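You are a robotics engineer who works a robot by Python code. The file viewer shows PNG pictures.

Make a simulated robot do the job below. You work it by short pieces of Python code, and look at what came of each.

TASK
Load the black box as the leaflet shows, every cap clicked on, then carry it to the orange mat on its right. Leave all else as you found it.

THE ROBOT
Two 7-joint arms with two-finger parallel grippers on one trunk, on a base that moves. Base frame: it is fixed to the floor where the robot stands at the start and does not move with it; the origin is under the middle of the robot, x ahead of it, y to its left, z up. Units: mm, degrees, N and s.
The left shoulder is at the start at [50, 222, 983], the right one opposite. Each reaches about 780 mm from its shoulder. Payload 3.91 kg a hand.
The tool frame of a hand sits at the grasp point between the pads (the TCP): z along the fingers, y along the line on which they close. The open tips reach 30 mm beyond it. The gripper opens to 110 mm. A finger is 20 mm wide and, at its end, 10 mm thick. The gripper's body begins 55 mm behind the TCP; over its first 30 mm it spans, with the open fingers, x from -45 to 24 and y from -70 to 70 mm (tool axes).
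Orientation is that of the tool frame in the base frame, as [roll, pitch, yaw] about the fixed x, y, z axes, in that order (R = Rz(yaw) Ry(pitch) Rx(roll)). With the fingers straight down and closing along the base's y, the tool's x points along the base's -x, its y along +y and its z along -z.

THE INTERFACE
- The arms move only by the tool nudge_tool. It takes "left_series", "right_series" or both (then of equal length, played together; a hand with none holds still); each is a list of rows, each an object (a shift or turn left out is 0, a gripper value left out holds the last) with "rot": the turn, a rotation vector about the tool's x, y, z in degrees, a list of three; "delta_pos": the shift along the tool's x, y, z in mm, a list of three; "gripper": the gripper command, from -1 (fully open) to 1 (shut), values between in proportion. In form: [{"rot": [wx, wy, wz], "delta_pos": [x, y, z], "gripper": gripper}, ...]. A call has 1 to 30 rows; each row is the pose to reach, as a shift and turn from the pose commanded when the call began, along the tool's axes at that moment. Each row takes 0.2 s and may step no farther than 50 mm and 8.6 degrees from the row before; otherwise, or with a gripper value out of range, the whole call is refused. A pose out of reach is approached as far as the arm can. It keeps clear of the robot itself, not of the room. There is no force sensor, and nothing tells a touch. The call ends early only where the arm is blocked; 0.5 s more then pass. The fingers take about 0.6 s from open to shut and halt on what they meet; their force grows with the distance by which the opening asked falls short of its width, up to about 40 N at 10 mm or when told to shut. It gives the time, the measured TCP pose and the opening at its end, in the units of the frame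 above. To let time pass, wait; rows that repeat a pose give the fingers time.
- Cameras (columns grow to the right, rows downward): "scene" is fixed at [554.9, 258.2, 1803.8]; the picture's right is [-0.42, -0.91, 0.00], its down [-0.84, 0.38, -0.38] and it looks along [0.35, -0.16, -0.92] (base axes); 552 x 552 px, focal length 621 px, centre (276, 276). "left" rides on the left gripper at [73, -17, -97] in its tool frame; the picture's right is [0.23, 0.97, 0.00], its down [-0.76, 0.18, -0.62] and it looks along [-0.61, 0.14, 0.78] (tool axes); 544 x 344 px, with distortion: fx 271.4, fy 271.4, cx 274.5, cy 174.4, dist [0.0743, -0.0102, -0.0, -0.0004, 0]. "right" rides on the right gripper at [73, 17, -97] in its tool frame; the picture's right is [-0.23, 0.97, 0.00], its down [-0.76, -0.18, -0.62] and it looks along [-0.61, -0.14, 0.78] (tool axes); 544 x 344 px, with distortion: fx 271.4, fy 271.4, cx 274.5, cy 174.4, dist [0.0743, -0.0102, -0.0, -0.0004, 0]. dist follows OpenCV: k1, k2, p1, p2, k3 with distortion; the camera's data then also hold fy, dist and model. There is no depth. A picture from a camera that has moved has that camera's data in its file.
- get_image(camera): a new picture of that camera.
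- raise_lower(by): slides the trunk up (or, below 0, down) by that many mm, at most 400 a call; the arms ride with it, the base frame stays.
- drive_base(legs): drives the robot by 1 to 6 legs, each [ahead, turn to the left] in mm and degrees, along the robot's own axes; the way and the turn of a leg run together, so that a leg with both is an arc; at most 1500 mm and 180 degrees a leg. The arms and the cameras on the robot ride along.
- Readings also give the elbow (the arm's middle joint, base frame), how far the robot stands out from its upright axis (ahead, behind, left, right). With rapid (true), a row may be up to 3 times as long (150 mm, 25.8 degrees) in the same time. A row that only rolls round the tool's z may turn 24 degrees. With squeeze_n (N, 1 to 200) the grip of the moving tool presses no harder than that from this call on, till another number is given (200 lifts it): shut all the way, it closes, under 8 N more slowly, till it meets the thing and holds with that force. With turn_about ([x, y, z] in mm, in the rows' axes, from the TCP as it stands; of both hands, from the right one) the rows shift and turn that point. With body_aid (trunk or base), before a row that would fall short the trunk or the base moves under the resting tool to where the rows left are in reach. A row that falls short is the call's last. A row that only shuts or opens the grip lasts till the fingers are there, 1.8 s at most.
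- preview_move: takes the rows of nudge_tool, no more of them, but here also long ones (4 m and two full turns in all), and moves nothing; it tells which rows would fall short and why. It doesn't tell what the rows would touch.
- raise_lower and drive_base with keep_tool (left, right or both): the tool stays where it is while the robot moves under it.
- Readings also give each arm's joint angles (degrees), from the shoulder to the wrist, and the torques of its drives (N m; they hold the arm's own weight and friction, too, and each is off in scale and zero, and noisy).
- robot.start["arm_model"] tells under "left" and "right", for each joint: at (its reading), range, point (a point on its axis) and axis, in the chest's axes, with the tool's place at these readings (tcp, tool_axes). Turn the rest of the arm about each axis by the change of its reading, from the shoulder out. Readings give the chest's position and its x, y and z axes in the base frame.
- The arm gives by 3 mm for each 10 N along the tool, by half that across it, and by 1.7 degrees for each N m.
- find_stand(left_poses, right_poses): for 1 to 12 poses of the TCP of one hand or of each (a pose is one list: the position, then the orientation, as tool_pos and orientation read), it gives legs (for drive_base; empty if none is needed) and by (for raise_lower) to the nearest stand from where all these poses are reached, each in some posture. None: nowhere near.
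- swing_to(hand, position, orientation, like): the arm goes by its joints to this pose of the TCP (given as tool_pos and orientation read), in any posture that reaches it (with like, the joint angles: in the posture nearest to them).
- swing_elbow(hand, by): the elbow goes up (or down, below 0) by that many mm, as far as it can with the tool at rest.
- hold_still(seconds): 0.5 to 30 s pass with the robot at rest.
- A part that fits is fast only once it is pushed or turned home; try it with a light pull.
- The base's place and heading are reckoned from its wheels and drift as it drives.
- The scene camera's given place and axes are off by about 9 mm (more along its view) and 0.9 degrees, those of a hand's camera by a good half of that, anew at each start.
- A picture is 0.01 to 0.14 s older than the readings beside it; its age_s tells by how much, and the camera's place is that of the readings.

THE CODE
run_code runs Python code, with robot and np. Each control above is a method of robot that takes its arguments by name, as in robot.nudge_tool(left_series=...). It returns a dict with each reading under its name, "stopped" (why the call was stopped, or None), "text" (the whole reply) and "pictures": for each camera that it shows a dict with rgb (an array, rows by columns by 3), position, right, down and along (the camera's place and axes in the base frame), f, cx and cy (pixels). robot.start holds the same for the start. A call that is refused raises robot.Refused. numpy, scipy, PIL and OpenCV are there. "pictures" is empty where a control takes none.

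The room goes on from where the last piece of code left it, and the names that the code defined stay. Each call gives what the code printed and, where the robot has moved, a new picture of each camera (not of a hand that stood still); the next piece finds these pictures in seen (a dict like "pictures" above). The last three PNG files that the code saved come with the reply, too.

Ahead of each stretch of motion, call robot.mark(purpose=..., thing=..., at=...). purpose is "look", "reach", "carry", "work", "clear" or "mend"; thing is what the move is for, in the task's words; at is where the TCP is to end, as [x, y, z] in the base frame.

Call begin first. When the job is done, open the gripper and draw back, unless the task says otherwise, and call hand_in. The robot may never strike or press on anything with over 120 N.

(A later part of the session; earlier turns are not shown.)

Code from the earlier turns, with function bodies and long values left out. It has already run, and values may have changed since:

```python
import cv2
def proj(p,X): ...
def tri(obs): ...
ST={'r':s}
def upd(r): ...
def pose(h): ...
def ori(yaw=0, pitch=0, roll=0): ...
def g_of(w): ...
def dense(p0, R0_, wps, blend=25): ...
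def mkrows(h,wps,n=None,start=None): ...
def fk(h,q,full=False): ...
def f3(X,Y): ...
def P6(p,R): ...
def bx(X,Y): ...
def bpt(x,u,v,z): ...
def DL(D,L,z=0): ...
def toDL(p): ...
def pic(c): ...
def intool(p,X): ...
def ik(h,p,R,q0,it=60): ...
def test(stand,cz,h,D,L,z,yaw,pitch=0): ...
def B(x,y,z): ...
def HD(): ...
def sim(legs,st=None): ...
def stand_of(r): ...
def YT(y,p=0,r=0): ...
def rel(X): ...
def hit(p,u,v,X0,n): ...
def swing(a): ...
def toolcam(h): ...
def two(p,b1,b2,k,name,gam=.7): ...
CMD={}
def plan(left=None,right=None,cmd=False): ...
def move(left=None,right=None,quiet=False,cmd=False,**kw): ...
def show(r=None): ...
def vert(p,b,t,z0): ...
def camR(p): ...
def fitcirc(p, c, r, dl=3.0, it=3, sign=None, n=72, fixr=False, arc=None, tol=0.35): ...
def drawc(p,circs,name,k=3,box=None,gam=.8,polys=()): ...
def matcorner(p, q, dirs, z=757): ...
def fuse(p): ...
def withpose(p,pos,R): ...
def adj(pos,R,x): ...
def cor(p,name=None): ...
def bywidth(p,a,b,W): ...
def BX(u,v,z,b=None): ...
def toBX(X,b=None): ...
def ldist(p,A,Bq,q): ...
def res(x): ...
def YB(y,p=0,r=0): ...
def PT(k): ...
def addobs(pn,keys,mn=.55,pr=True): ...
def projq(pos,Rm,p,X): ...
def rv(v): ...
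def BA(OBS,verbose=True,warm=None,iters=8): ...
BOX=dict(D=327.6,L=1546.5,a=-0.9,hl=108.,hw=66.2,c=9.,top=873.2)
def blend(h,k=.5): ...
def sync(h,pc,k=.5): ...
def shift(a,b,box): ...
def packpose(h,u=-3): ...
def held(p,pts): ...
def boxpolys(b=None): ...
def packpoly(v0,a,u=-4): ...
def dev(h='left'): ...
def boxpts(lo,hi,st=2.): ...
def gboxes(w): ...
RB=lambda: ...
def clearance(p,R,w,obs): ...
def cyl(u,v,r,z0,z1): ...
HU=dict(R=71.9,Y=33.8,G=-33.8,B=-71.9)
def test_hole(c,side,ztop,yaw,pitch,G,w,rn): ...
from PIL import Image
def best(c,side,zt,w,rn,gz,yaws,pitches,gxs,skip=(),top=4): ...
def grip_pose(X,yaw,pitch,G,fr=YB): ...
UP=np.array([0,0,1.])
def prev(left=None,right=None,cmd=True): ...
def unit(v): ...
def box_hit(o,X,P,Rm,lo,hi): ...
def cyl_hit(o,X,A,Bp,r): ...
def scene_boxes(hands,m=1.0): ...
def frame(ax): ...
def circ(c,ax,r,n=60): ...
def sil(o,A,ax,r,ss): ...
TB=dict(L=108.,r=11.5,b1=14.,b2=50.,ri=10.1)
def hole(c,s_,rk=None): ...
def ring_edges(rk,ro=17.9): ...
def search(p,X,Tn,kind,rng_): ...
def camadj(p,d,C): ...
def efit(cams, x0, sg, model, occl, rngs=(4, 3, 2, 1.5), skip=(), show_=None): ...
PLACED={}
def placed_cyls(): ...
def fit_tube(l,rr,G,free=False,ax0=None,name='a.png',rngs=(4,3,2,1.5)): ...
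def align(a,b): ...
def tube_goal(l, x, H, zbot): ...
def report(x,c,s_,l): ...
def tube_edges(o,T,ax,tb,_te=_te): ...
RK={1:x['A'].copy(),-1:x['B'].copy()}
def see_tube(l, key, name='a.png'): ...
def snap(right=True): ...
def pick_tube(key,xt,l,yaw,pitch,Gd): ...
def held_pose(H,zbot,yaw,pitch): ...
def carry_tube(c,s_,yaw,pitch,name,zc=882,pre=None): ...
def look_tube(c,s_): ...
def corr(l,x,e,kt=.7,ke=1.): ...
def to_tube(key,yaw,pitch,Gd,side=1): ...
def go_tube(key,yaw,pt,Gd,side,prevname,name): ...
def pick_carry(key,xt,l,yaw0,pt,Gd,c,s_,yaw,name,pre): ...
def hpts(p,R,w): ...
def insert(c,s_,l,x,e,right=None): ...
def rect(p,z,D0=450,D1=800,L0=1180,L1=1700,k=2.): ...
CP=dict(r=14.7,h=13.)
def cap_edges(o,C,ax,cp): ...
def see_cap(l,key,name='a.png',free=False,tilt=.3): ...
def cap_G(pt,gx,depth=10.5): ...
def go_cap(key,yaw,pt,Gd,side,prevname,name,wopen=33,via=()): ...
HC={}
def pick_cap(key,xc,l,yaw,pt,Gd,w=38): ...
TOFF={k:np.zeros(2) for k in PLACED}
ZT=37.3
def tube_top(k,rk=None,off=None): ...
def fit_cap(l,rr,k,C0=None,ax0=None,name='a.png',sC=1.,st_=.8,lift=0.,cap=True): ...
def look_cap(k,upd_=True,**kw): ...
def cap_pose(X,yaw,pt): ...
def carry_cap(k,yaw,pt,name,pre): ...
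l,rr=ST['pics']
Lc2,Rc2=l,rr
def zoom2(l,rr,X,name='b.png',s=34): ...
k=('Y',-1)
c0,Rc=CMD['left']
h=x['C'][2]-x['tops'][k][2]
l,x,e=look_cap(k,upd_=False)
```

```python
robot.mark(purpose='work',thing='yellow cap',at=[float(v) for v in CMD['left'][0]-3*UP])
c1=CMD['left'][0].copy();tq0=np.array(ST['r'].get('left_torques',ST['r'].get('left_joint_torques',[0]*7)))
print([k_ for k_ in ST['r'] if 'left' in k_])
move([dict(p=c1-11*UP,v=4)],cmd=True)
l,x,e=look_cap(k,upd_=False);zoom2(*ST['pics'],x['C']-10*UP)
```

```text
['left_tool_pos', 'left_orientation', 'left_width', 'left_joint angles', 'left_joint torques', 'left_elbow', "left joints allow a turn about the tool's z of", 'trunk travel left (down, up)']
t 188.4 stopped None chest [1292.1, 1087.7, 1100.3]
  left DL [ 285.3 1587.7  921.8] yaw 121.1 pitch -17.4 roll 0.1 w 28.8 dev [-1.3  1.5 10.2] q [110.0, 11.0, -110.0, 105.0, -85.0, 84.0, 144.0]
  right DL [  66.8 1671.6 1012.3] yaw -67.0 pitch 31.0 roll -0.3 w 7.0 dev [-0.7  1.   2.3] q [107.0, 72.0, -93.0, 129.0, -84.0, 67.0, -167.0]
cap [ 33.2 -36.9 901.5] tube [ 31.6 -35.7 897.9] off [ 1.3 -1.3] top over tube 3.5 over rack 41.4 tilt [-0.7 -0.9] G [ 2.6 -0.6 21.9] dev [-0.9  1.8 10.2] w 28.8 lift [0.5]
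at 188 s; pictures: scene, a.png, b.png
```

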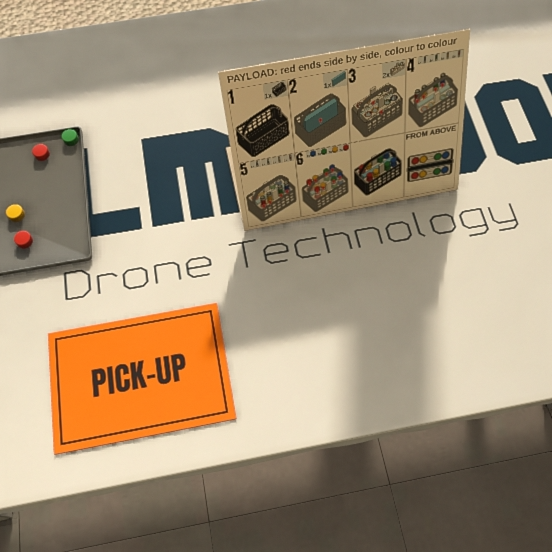

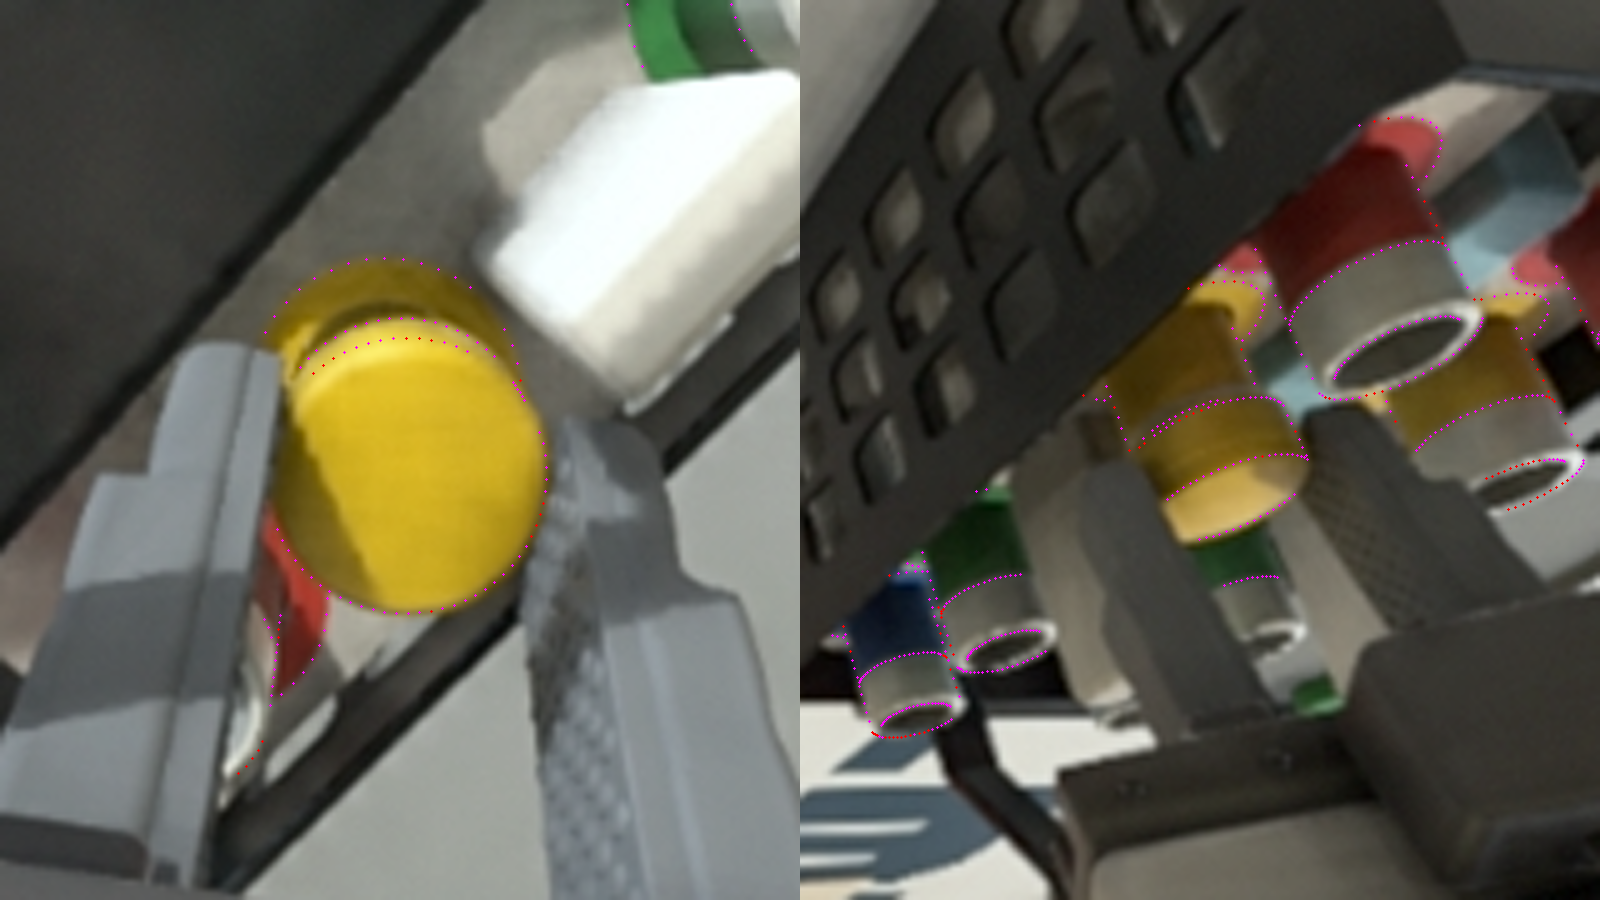

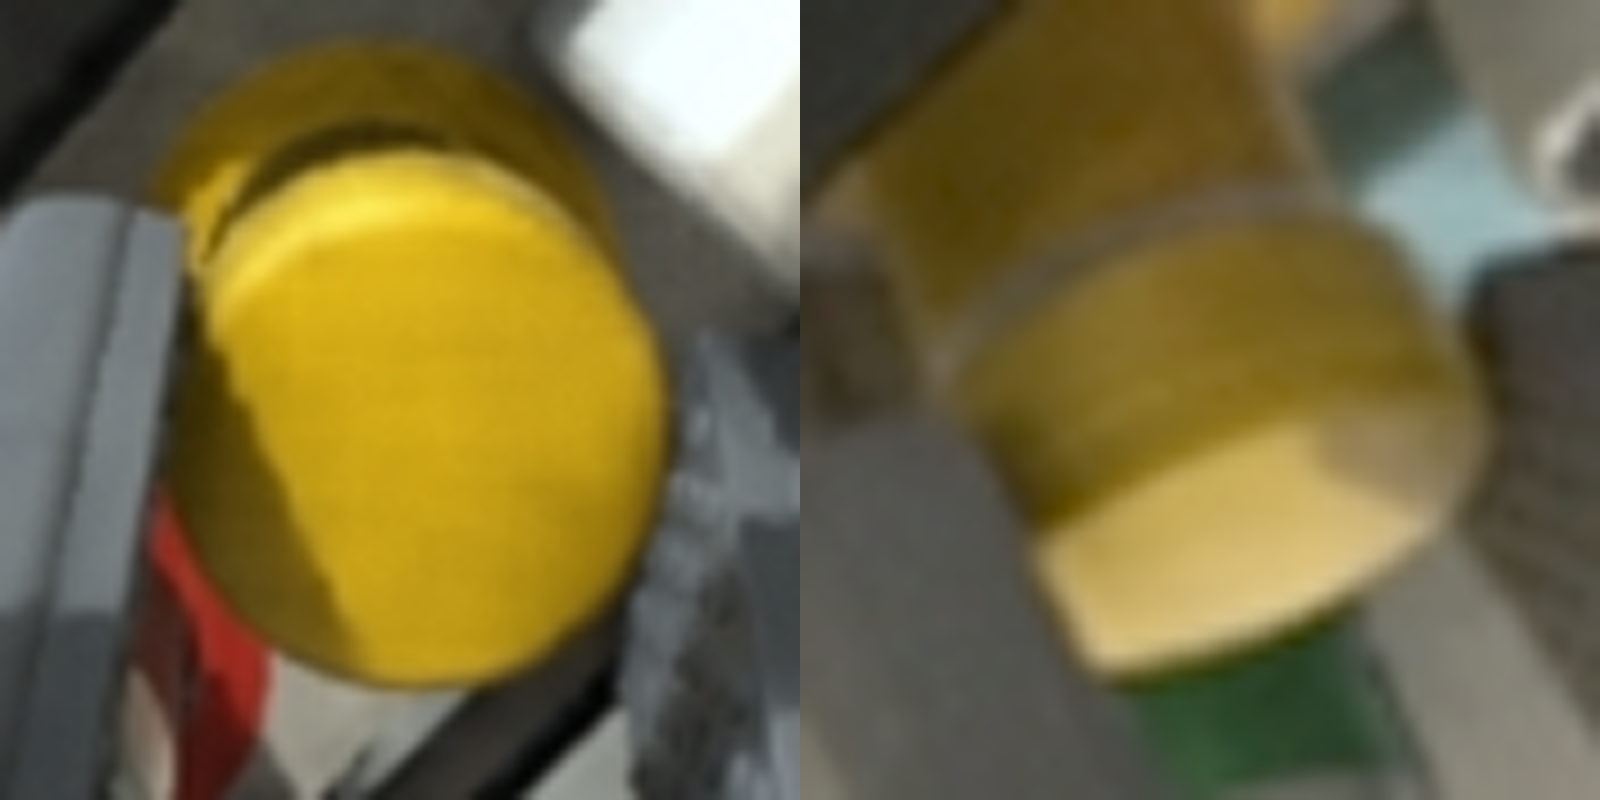

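```python
move([dict(p=c1+6.5*UP,v=9)],cmd=True)
l,x,e=look_cap(k,upd_=False,lift=6.);zoom2(*ST['pics'],x['C']-10*UP)
```

```text
t 189.2 stopped None chest [1290.0, 1085.7, 1100.5]
  left DL [ 286.7 1586.3  928.5] yaw 120.8 pitch -16.8 roll -0.1 w 28.8 dev [ 0.1  0.1 -0.6] q [111.0, 11.0, -109.0, 105.0, -84.0, 84.0, 143.0]
  right DL [  66.3 1671.7 1010.6] yaw -67.0 pitch 31.0 roll -0.1 w 7.0 dev [-1.2  1.1  0.6] q [107.0, 72.0, -93.0, 128.0, -84.0, 67.0, -167.0]
cap [ 31.8 -36.3 908.5] tube [ 30.8 -36.6 906. ] off [0.9 0.2] top over tube 2.5 over rack 48.2 tilt [-0.3 -0. ] G [ 2.6 -0.7 21.9] dev [ 0.1  0.1 -0.6] w 28.8 lift [8.4]
at 189 s; pictures: scene, left, a.png, b.png
```

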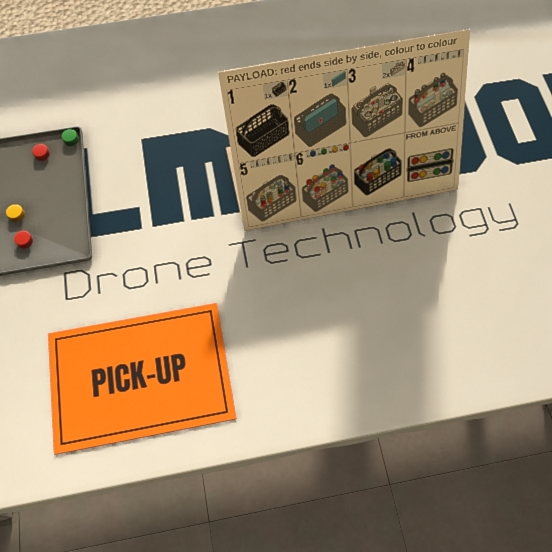

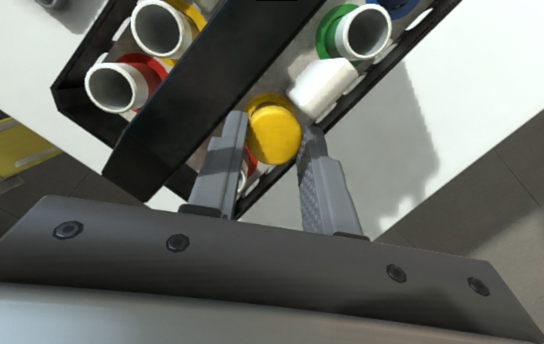

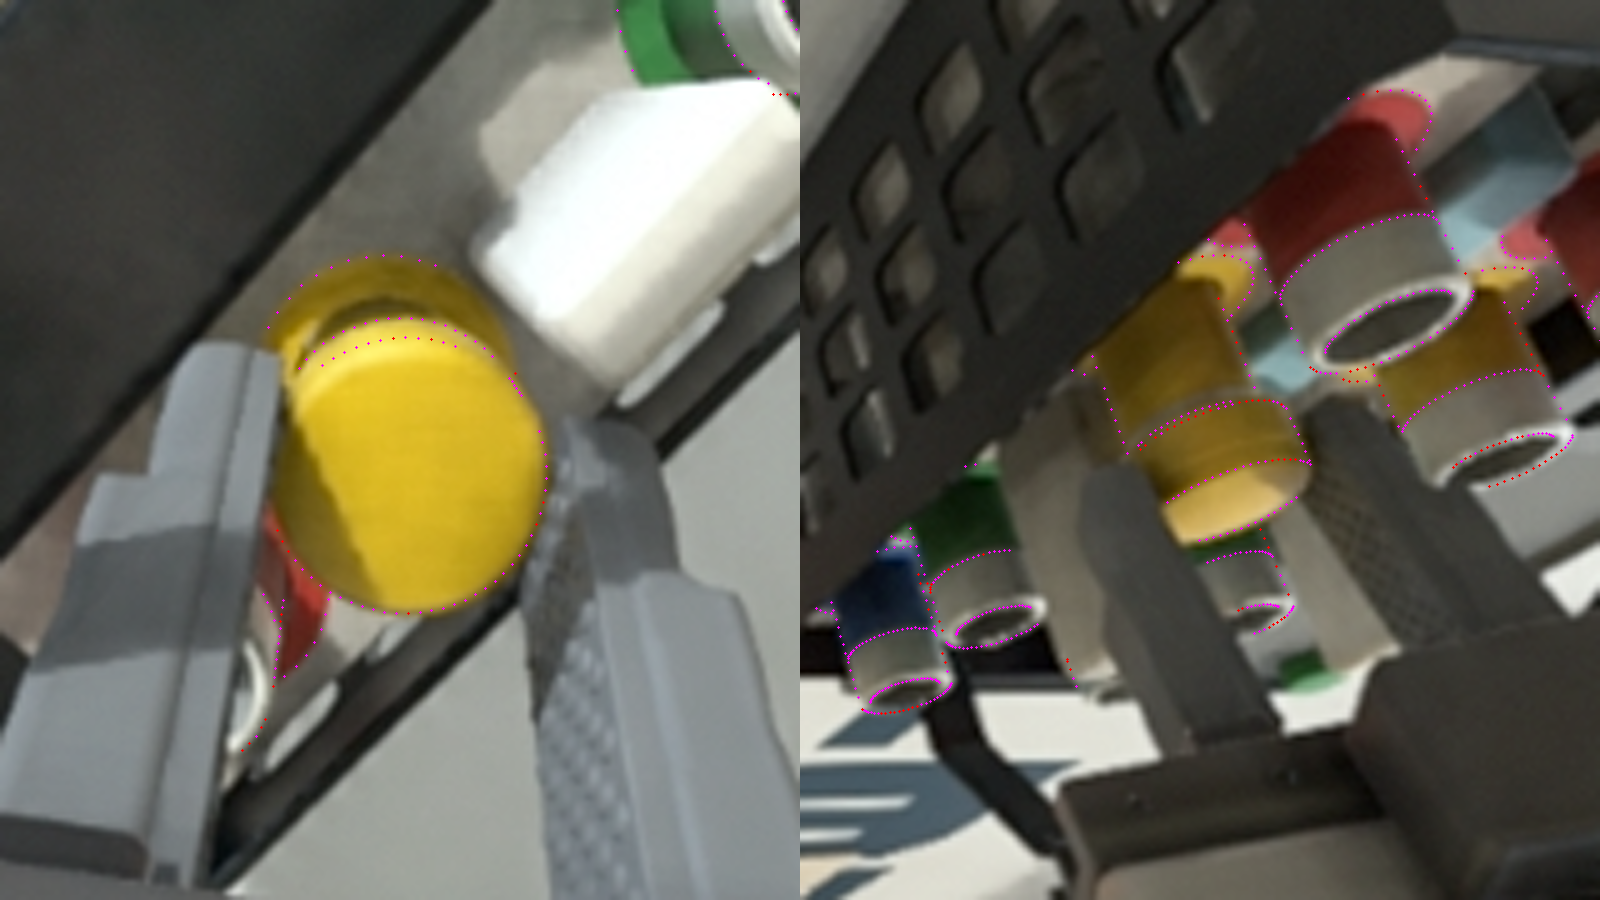

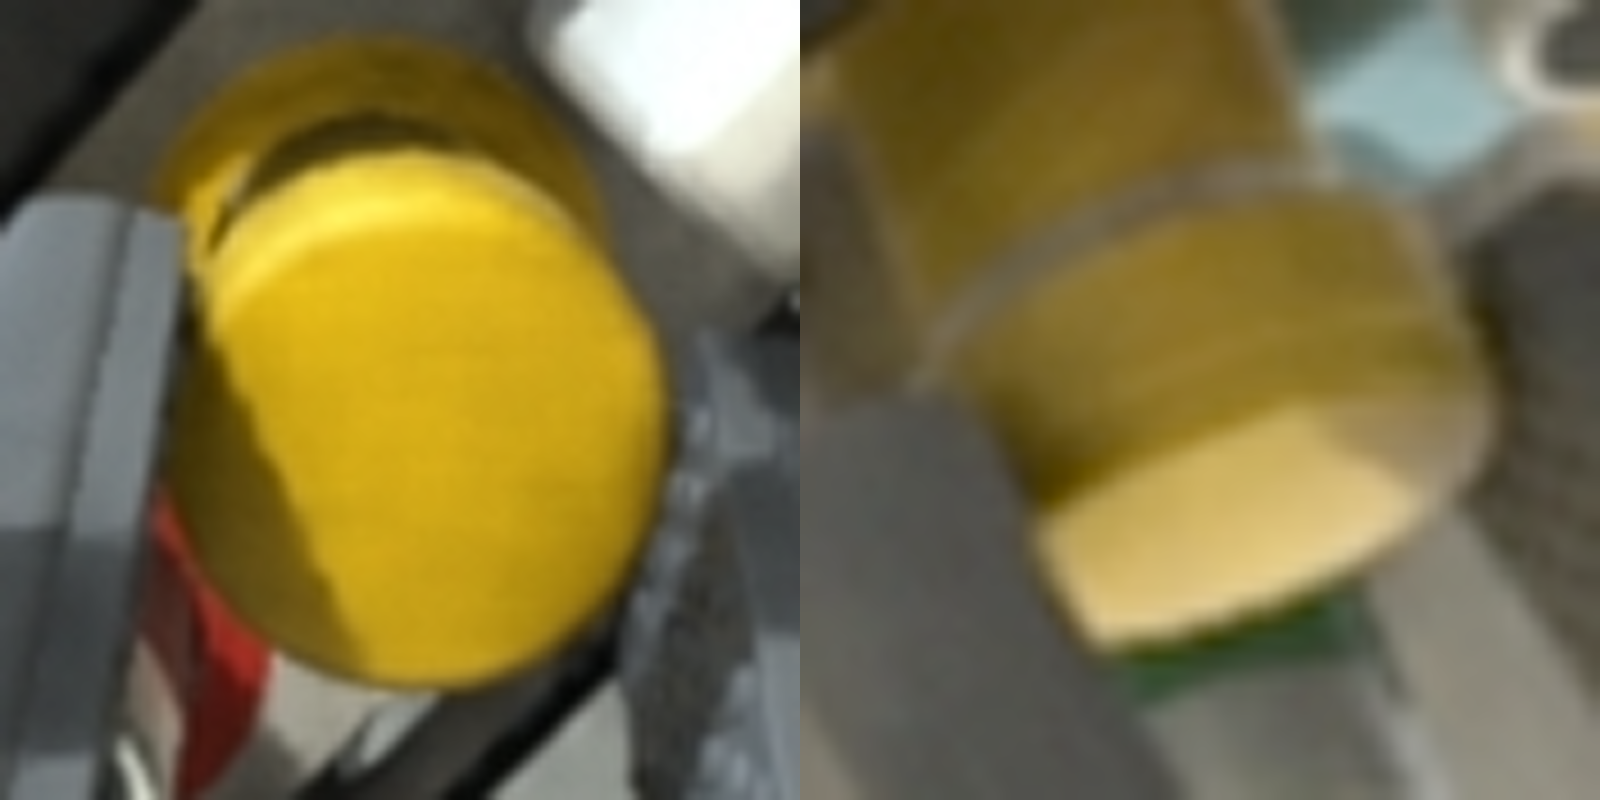

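```python
def set_back(k,x):
    h=x['C'][2]-x['A' if k[1]>0 else 'B'][3]-41.4
    move([dict(p=CMD['left'][0]-(h+1.2)*UP,v=8)],cmd=True,quiet=True);print('set back, dev',dev().round(1))
    PLACED[k]=dict(z=900.6,r=14.7)
set_back(k,x)
GdR=cap_G(-17,4.5,12);print(GdR,test_hole('R',-1,900.5,134,-17,GdR,33,14.7))
l,xc=go_cap('cR1',126,-17,GdR,-1,'yellow cap','red cap')
if l is not None: l=pick_cap('cR1',xc,l,126,-17,GdR)
```

```text
set back, dev [-0.3  0.8  1.1]
(np.float64(4.5), 0, np.float64(21.8847938033048)) {'handle': 4.7, 'tab': 34.6, 'rim': 15.0, 'pack': 27.5, 'nb': 5.4}
t 194.1 stopped None chest [1290.0, 1085.6, 1100.7]
  left DL [ 520.7 1337.1  802.9] yaw 124.7 pitch -17.0 roll 0.2 w 43.6 dev [ 0.5 -0.8 -1.3] q [95.0, 45.0, -121.0, 80.0, -100.0, 65.0, 97.0]
  right DL [  66.4 1671.6 1010.4] yaw -67.1 pitch 31.0 roll -0.2 w 7.0 dev [-1.1  1.   0.4] q [107.0, 72.0, -93.0, 129.0, -84.0, 67.0, -167.0]
cR1 at [ 526.7 1329.1  768.5] map [ 526.3 1329.2  768.6] tilt [-0. -0.] in tool [-0.  -0.1 36.2] [14.6 14.3] [{'cbot': (22, 0.12), 'cnear': (12, 0.5), 'csil': (12, 0.27), 'ctop': (40, 0.25)}]
cR1 at [ 526.5 1329.3  768.6] map [ 526.3 1329.2  768.6] tilt [ 0.1 -0.1] in tool [ 5.2  0.4 21.3]  
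dev [-0.8  1.  -0.7]
cR1 at [ 526.4 1330.   768.6] map [ 526.3 1329.2  768.6] tilt [ 0.8 -0.2] in tool [ 4.8 -0.1 21.3]  
w 28.7
at 196 s; pictures: scene, left, a.png
```

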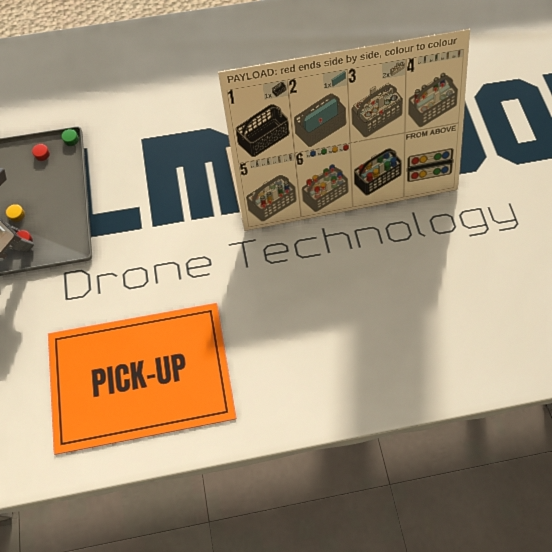

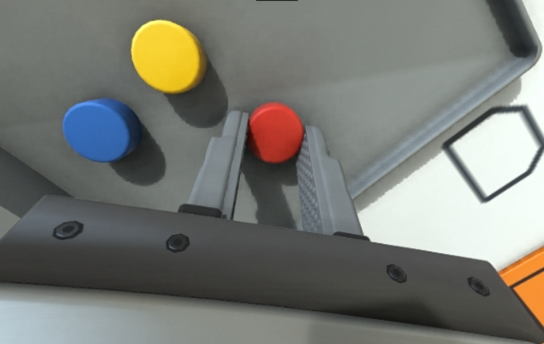

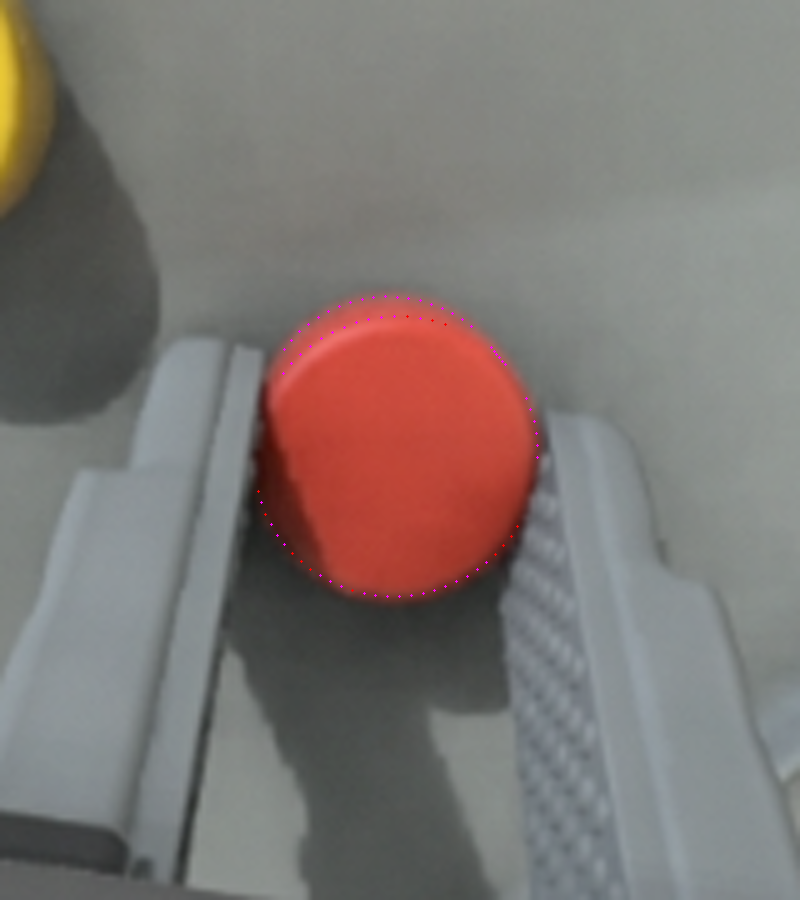

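```python
HC['AX']=l['tR'].inv().apply(-UP)
def set_on(k,x,e):
    c0,Rc=CMD['left'];n='A' if k[1]>0 else 'B';h=x['C'][2]-x[n][3]
    move([dict(p=c0-e-2.2*UP,n=1),dict(p=c0-e-(h-43)*UP,v=4.5)],cmd=True,quiet=True)
    l,x,e=look_cap(k,upd_=False);zoom2(*ST['pics'],x['C']-10*UP)
    return l,x,e,(x['C'][2]-x[n][3]<45 and dev()[2]<3.2)
def press_pull(k,x,name,over=11.):
    n='A' if k[1]>0 else 'B';h=x['C'][2]-x[n][3]-41.4;c1=CMD['left'][0]-h*UP
    robot.mark(purpose='work',thing=name,at=[float(v) for v in c1])
    move([dict(p=c1-over*UP,v=4.5)],cmd=True,quiet=True);look_cap(k,upd_=False)
    move([dict(p=c1+6*UP,v=9)],cmd=True,quiet=True)
    l,x,e=look_cap(k,upd_=False,lift=5.);zoom2(*ST['pics'],x['C']-10*UP);return l,x,e
k=('R',-1)
l,x,e=carry_cap(k,135,-17,'red cap',[(-15,70,115)])
if l is not None and np.linalg.norm(e)<3:
    l,x,e,ok=set_on(k,x,e);print(ok)
```

```text
t 199.5 stopped None chest [1291.2, 1084.4, 1101.3]
  left DL [ 285.9 1624.7  937.6] yaw 134.2 pitch -17.2 roll -0.3 w 28.7 dev [-0.  -0.6  1.5] q [112.0, 7.0, -108.0, 106.0, -78.0, 87.0, 160.0]
  right DL [  66.4 1671.6 1010.4] yaw -67.1 pitch 31.0 roll -0.2 w 7.0 dev [-1.1  1.   0.4] q [107.0, 72.0, -93.0, 129.0, -84.0, 67.0, -167.0]
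cap [ 70.5 -34.4 919.8] tube [ 70.3 -34.1 897.7] off [ 0.4 -0.3] top over tube 22.1 over rack 59.4 tilt [-0.1  0.6] G [ 5.5 -0.2 20.1] dev [-0.2 -0.6  1.5] w 28.7 lift [0.]
cap [ 70.4 -35.6 912. ] tube [ 70.2 -34.5 896.8] off [ 0.3 -1.2] top over tube 15.2 over rack 52.5 tilt [-0.4  0.2] G [ 5.6 -0.3 20. ] dev [-1.3  1.4  9.3] w 28.7 lift [-0.]
False
at 201 s; pictures: scene, left, a.png, b.png
```

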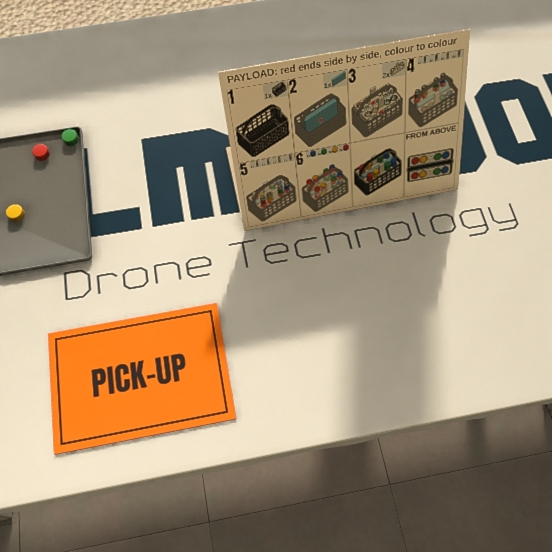

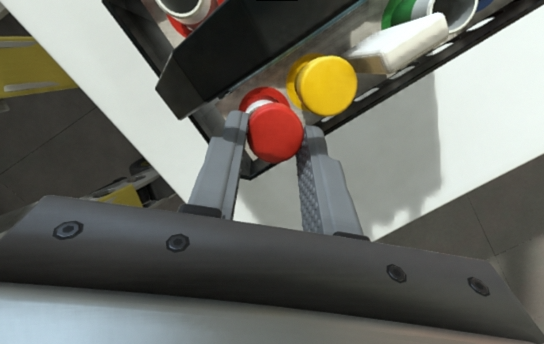

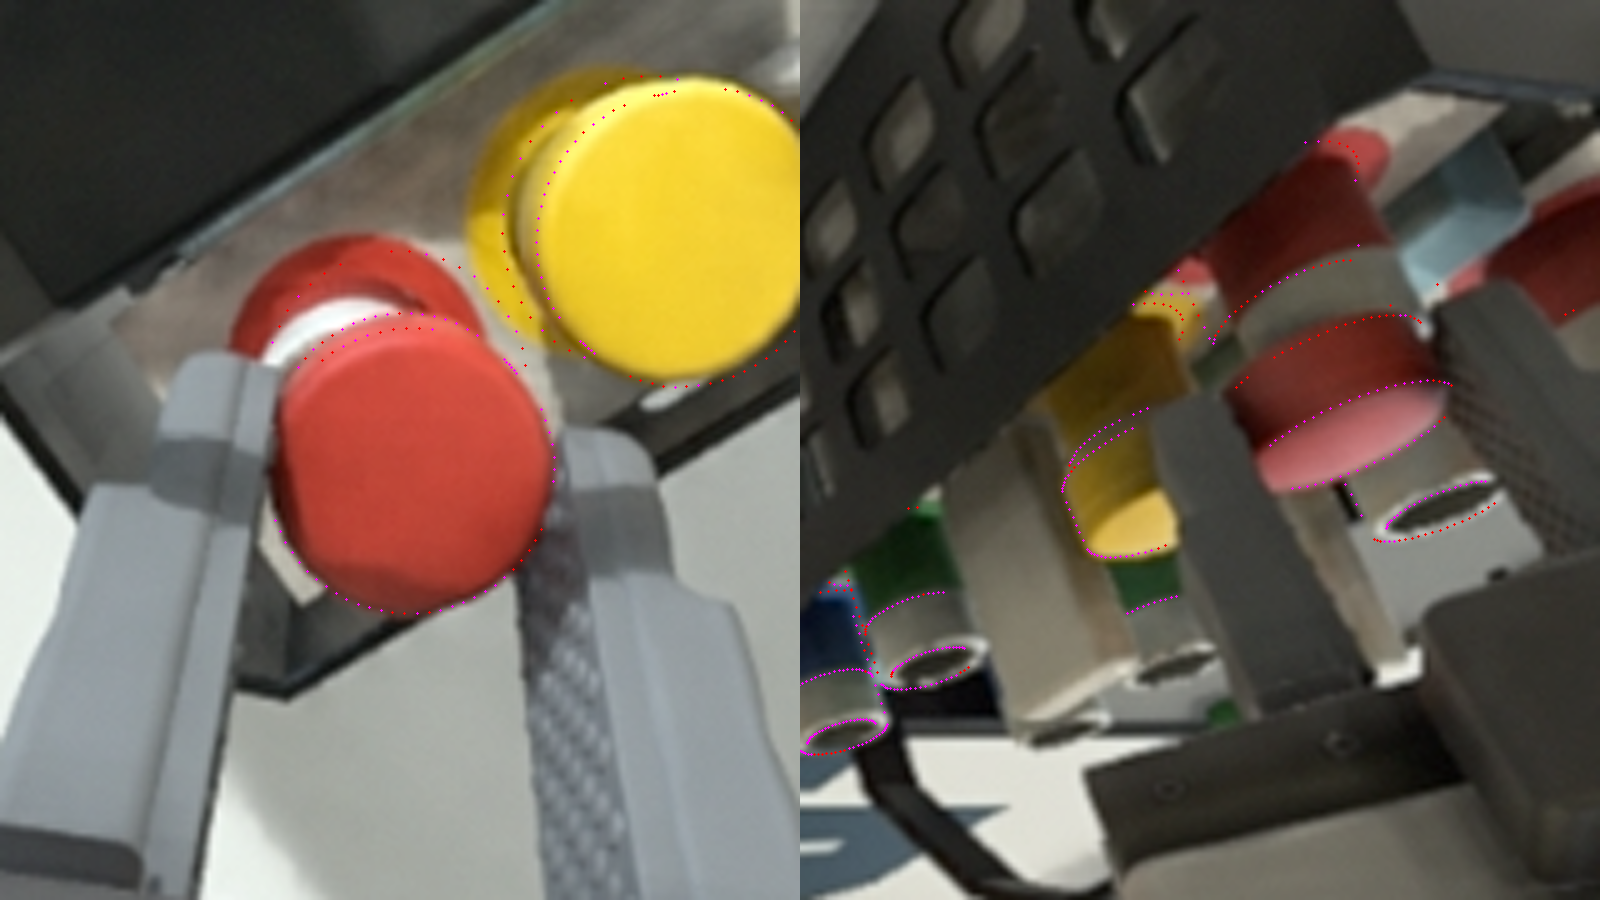

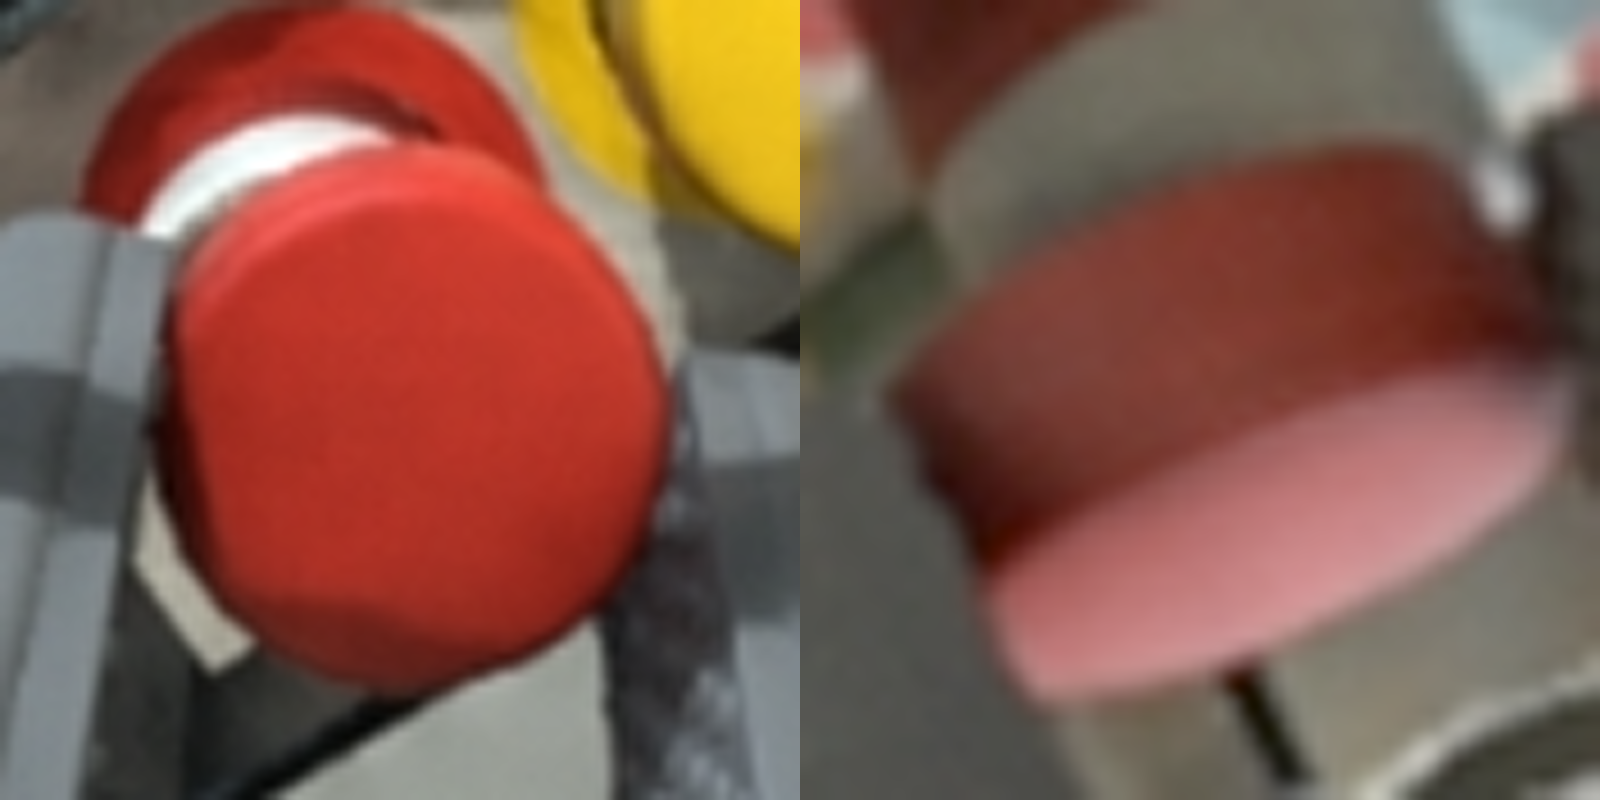

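```python
l,rr=ST['pics'];Lc3,Rc3=l,rr
a=drawc(Rc2,[(BX(HU[c],37*s_,859),17.9) for c in HU for s_ in(1,-1)],None,4,box=(330,0,544,200),gam=.6,polys=boxpolys())
b=drawc(rr,[(BX(HU[c],37*s_,859),17.9) for c in HU for s_ in(1,-1)],None,4,box=(330,0,544,200),gam=.6,polys=boxpolys())
Image.fromarray(np.hstack([a,b])).save('a.png')
drawc(l,[(hole(c,s_),17.9) for c in HU for s_ in(1,-1)],'b.png',3,polys=boxpolys());print(RK)
```

```text
{1: array([ -1.4,  36.9,   0.1, 860.3]), -1: array([ -1.5, -35.7,   0.2, 860.2])}
at 201 s; pictures: a.png, b.png
```

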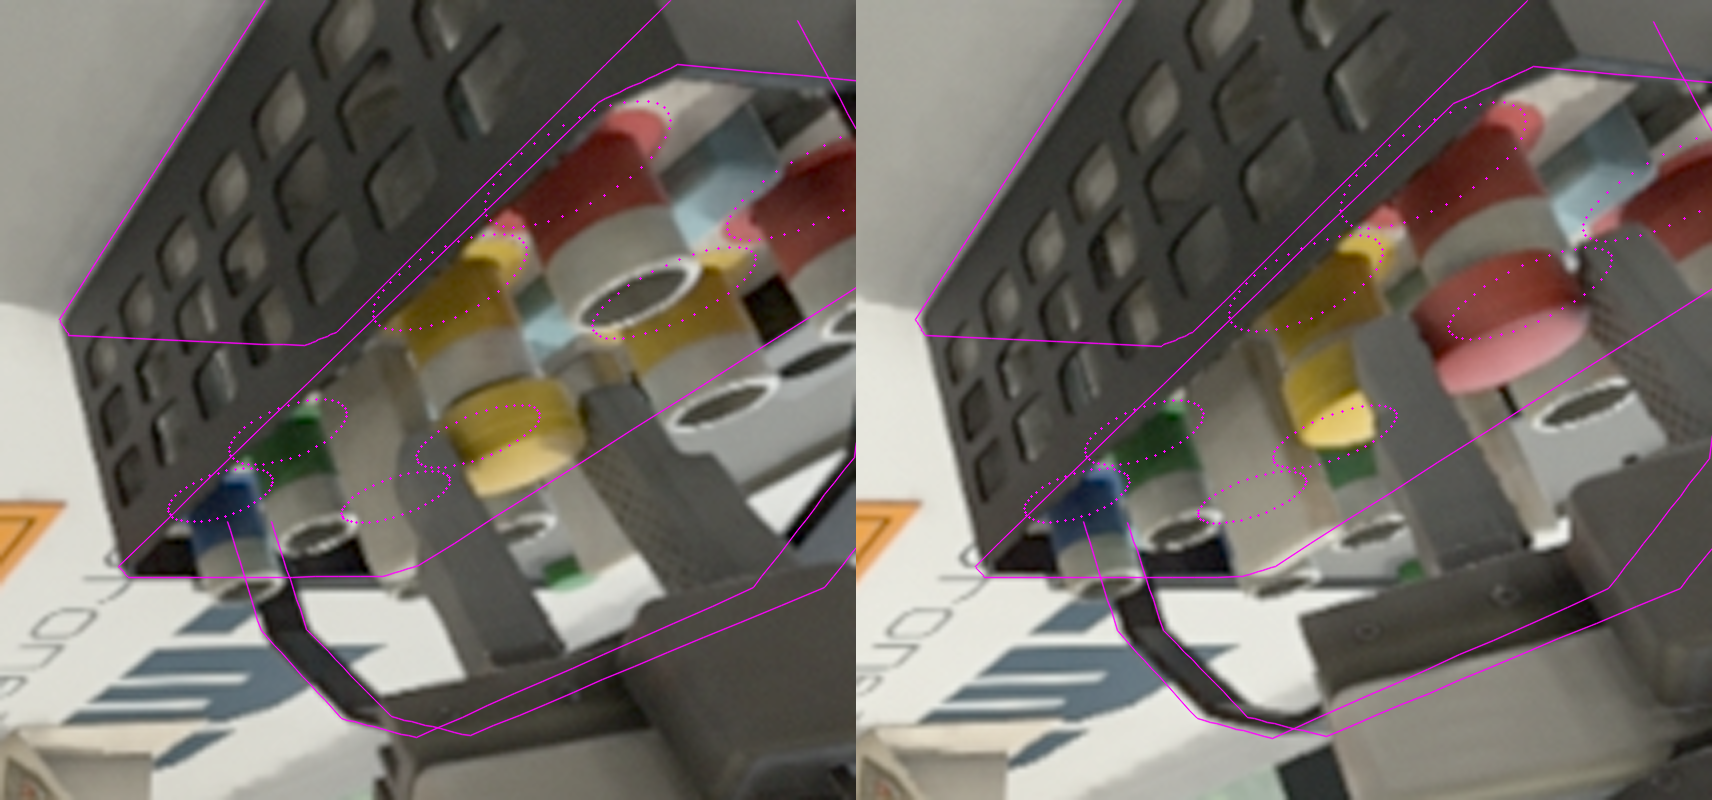

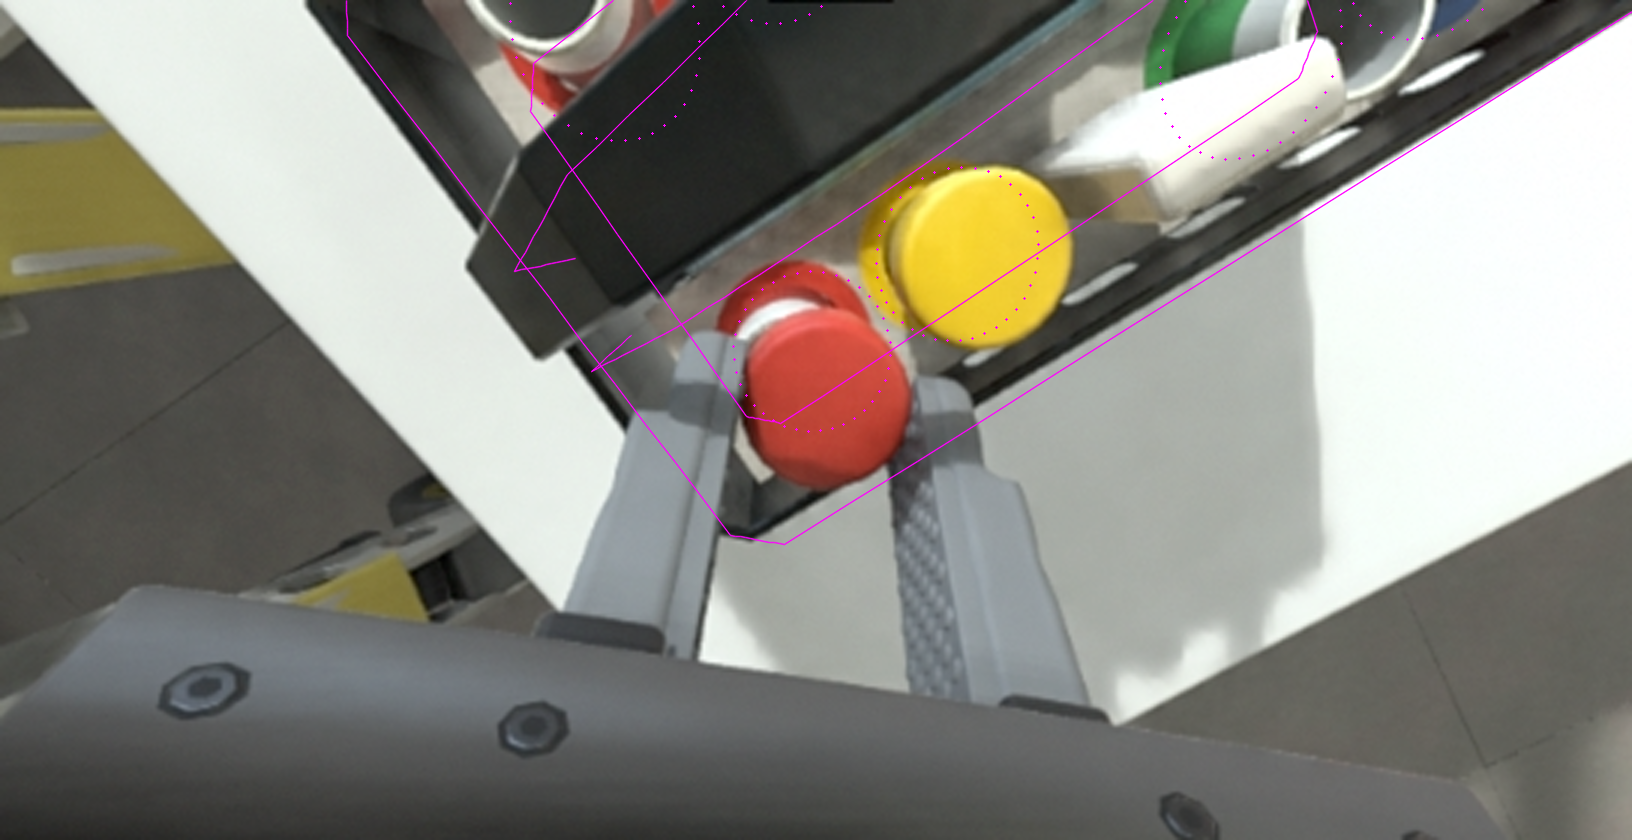

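```python
def seg(A,Bp,n):
    A,Bp=np.array(A),np.array(Bp);return np.linspace(A,Bp,n),np.tile(unit(Bp-A),(n,1))
def box_edges(o,b):
    g=[];uo,vo,zo=toBX(o)
    for s_ in(1,-1):
        # the handle's two outline edges and the rim's outer edge
        low=(vo*s_>10)
        for (u0,z0),(u1,z1),n in(((-48,962),(48,962),24),((54,960.1),(75,946.9),6),((-54,960.1),(-75,946.9),6)):
            d=5.5 if low else 0;X,T=seg(BX(u0,10*s_,z0-d,b),BX(u1,10*s_,z1-d,b),n);g.append((X,T,np.ones(n,bool),'handle'))
        z=757 if vo*s_>b['hw'] else b['top'];X,T=seg(BX(-95,b['hw']*s_,z,b),BX(95,b['hw']*s_,z,b),40);g.append((X,T,np.ones(40,bool),'side'))
        z=757 if uo*s_>b['hl'] else b['top'];X,T=seg(BX(b['hl']*s_,-54,z,b),BX(b['hl']*s_,54,z,b),24);g.append((X,T,np.ones(24,bool),'end'))
    return g
def fit_box(cams,d0=(0,0,0),rngs=(9,6,4,2.5,2),name='b.png'):
    mk=lambda d:dict(BOX,L=BOX['L']+d[0],D=BOX['D']+d[1],a=BOX['a']+d[2])
    x0=dict(d=np.array(d0,float));sg=dict(d=[4,4,2])
    if len(cams)>1: x0['c1']=np.zeros(6);sg['c1']=[1.]*3+[.1]*3
    hands=scene_boxes(cams)[15:]
    x,sd,st=efit(cams,x0,sg,lambda x,i,o:box_edges(o,mk(x['d'])),lambda x:(hands,placed_cyls()),rngs)
    b=mk(x['d'])
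    if name: drawc(cams[0],[],name,3,polys=boxpolys(b))
    return b,x['d'],sd['d'],st
for nm,cams,d0 in(('before',[Lc2,Rc2],(0,0,0)),('now',[Lc3,Rc3],(1.5,2,-1.2))):
    b,d,sd,st=fit_box(cams,d0);print(nm,d.round(1),sd.round(1),st)
print(np.round(toBX(BX(72,0,0,b)),1),np.round(toBX(BX(-72,0,0,b)),1))
```

```text
before [ 3.5  0.2 -0.6] [0.2 0.1 0.1] [{'end': (11, 0.24), 'handle': (33, 0.95), 'side': (47, 0.77)}, {'end': (15, 0.3), 'handle': (3, 0.15), 'side': (30, 0.17)}]
now [ 4.2  2.4 -1.5] [0.1 0.1 0.1] [{'end': (13, 0.13), 'handle': (16, 2.07), 'side': (36, 0.09)}, {'end': (11, 0.31), 'handle': (1, 0.16), 'side': (27, 0.02)}]
[76.2  4.3  0. ] [-67.8   0.4   0. ]
at 201 s; pictures: b.png
```

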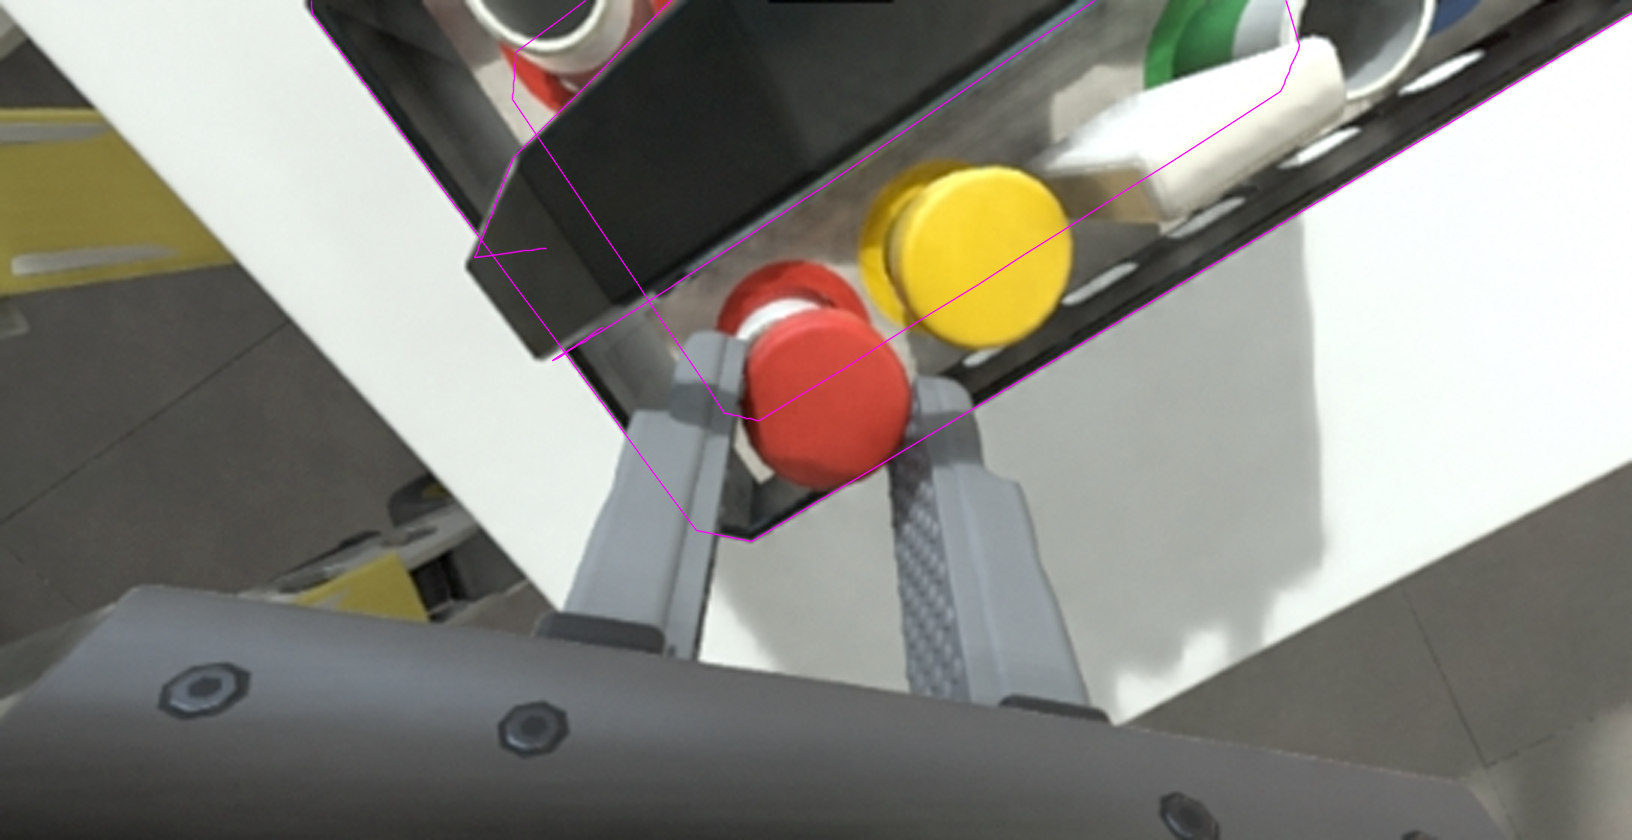

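```python
BOX0=dict(BOX)
BOX.update(L=BOX0['L']+2.4,D=BOX0['D']+2.4,a=BOX0['a']-1.3,hl=109.7)
RK[1]=np.array([-2.3,37,-.3,859.6]);RK[-1]=np.array([-2.3,-36.2,-.3,859.6])
for q in TOFF: TOFF[q]*=.3
def fit_racks(cams,rngs=(8,5,3,2)):
    x0=dict(A=RK[1].copy(),B=RK[-1].copy());sg=dict(A=[3,3,1,.5],B=[3,3,1,.5])
    if len(cams)>1: x0['c1']=np.zeros(6);sg['c1']=[1.]*3+[.1]*3
    def model(x,i,o):
        rk={1:x['A'],-1:x['B']};g=ring_edges(rk)
        for q,v in PLACED.items():
            T=tube_top(q,rk,np.zeros(2));tag=q[0]+str(q[1])
            if v['r']<13: g+=[(X,Tn,vi,'t'+tag) for X,Tn,vi,kd in tube_edges(o,T,-UP,TB) if kd in('band','top')]
            else: g+=[(X,Tn,vi,'t'+tag) for X,Tn,vi,kd in cap_edges(o,T+4.3*UP,-UP,CP) if kd in('ctop','cbot')]
        return g
    l=cams[0];C=l['tp']+l['tR'].apply(HC['G'])
    cy=[(hole(*q),hole(*q)+UP*(v['z']-859),v['r']+1.5,('t'+q[0]+str(q[1]),)) for q,v in PLACED.items()]+([(C+UP,C-15*UP,16,())] if l['w']<31 and l['w']>26 else [])
    x,sd,st=efit(cams,x0,sg,model,lambda x:(scene_boxes(cams,2.),cy),rngs);return x,st
x,st=fit_racks([l,rr]);print({k_:v.round(1) for k_,v in x.items()},st)
RK[1],RK[-1]=x['A'].copy(),x['B'].copy()
l,x,e=look_cap(k);l,x,e=look_cap(k);print(x['st'])
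```

```text
{'A': array([ -1.7,  37.6,  -0.3, 858.8]), 'B': array([ -2.4, -35.3,   0. , 859.9]), 'c1': array([ 2.2, -0.9,  0.3,  0.1, -0. , -0. ])} [{'ring': (56, 0.16), 'tG-1': (17, 0.2), 'tR1': (2, 0.07), 'tY-1': (64, 0.25)}, {'ring': (28, 0.43), 'tB-1': (55, 0.22), 'tG-1': (42, 0.32), 'tG1': (4, 0.59), 'tR-1': (26, 0.5), 'tR1': (3, 1.26), 'tY-1': (33, 0.25), 'tY1': (20, 0.35)}]
cap [ 67.1 -39.4 912. ] tube [ 70.5 -34.9 896.5] off [-3.2 -4.6] top over tube 15.5 over rack 52.4 tilt [-0.3  0.5] G [ 5.7 -0.3 20.1] dev [-1.3  1.4  9.3] w 28.7 lift [-0.3]
cap [ 67.2 -39.4 912. ] tube [ 70.6 -35.  896.6] off [-3.4 -4.5] top over tube 15.3 over rack 52.4 tilt [-0.2  0.4] G [ 5.6 -0.4 20. ] dev [-1.3  1.4  9.3] w 28.7 lift [-0.2]
[{'cY-1': (76, 0.28), 'cbot': (18, 0.21), 'cnear': (10, 0.86), 'csil': (6, 0.03), 'ctop': (37, 0.29), 'ring': (62, 0.17), 'tG-1': (27, 0.2), 'tR-1': (3, 0.05), 'tR1': (27, 0.14)}, {'cY-1': (40, 0.14), 'cbot': (27, 0.87), 'cnear': (25, 0.59), 'ctop': (21, 0.1), 'ring': (46, 0.21), 'tB-1': (107, 0.3), 'tG-1': (83, 0.31), 'tG1': (5, 0.03), 'tR-1': (46, 0.13), 'tR1': (3, 0.32), 'tY-1': (15, 0.39), 'tY1': (45, 0.26)}]
at 201 s; pictures: a.png
```

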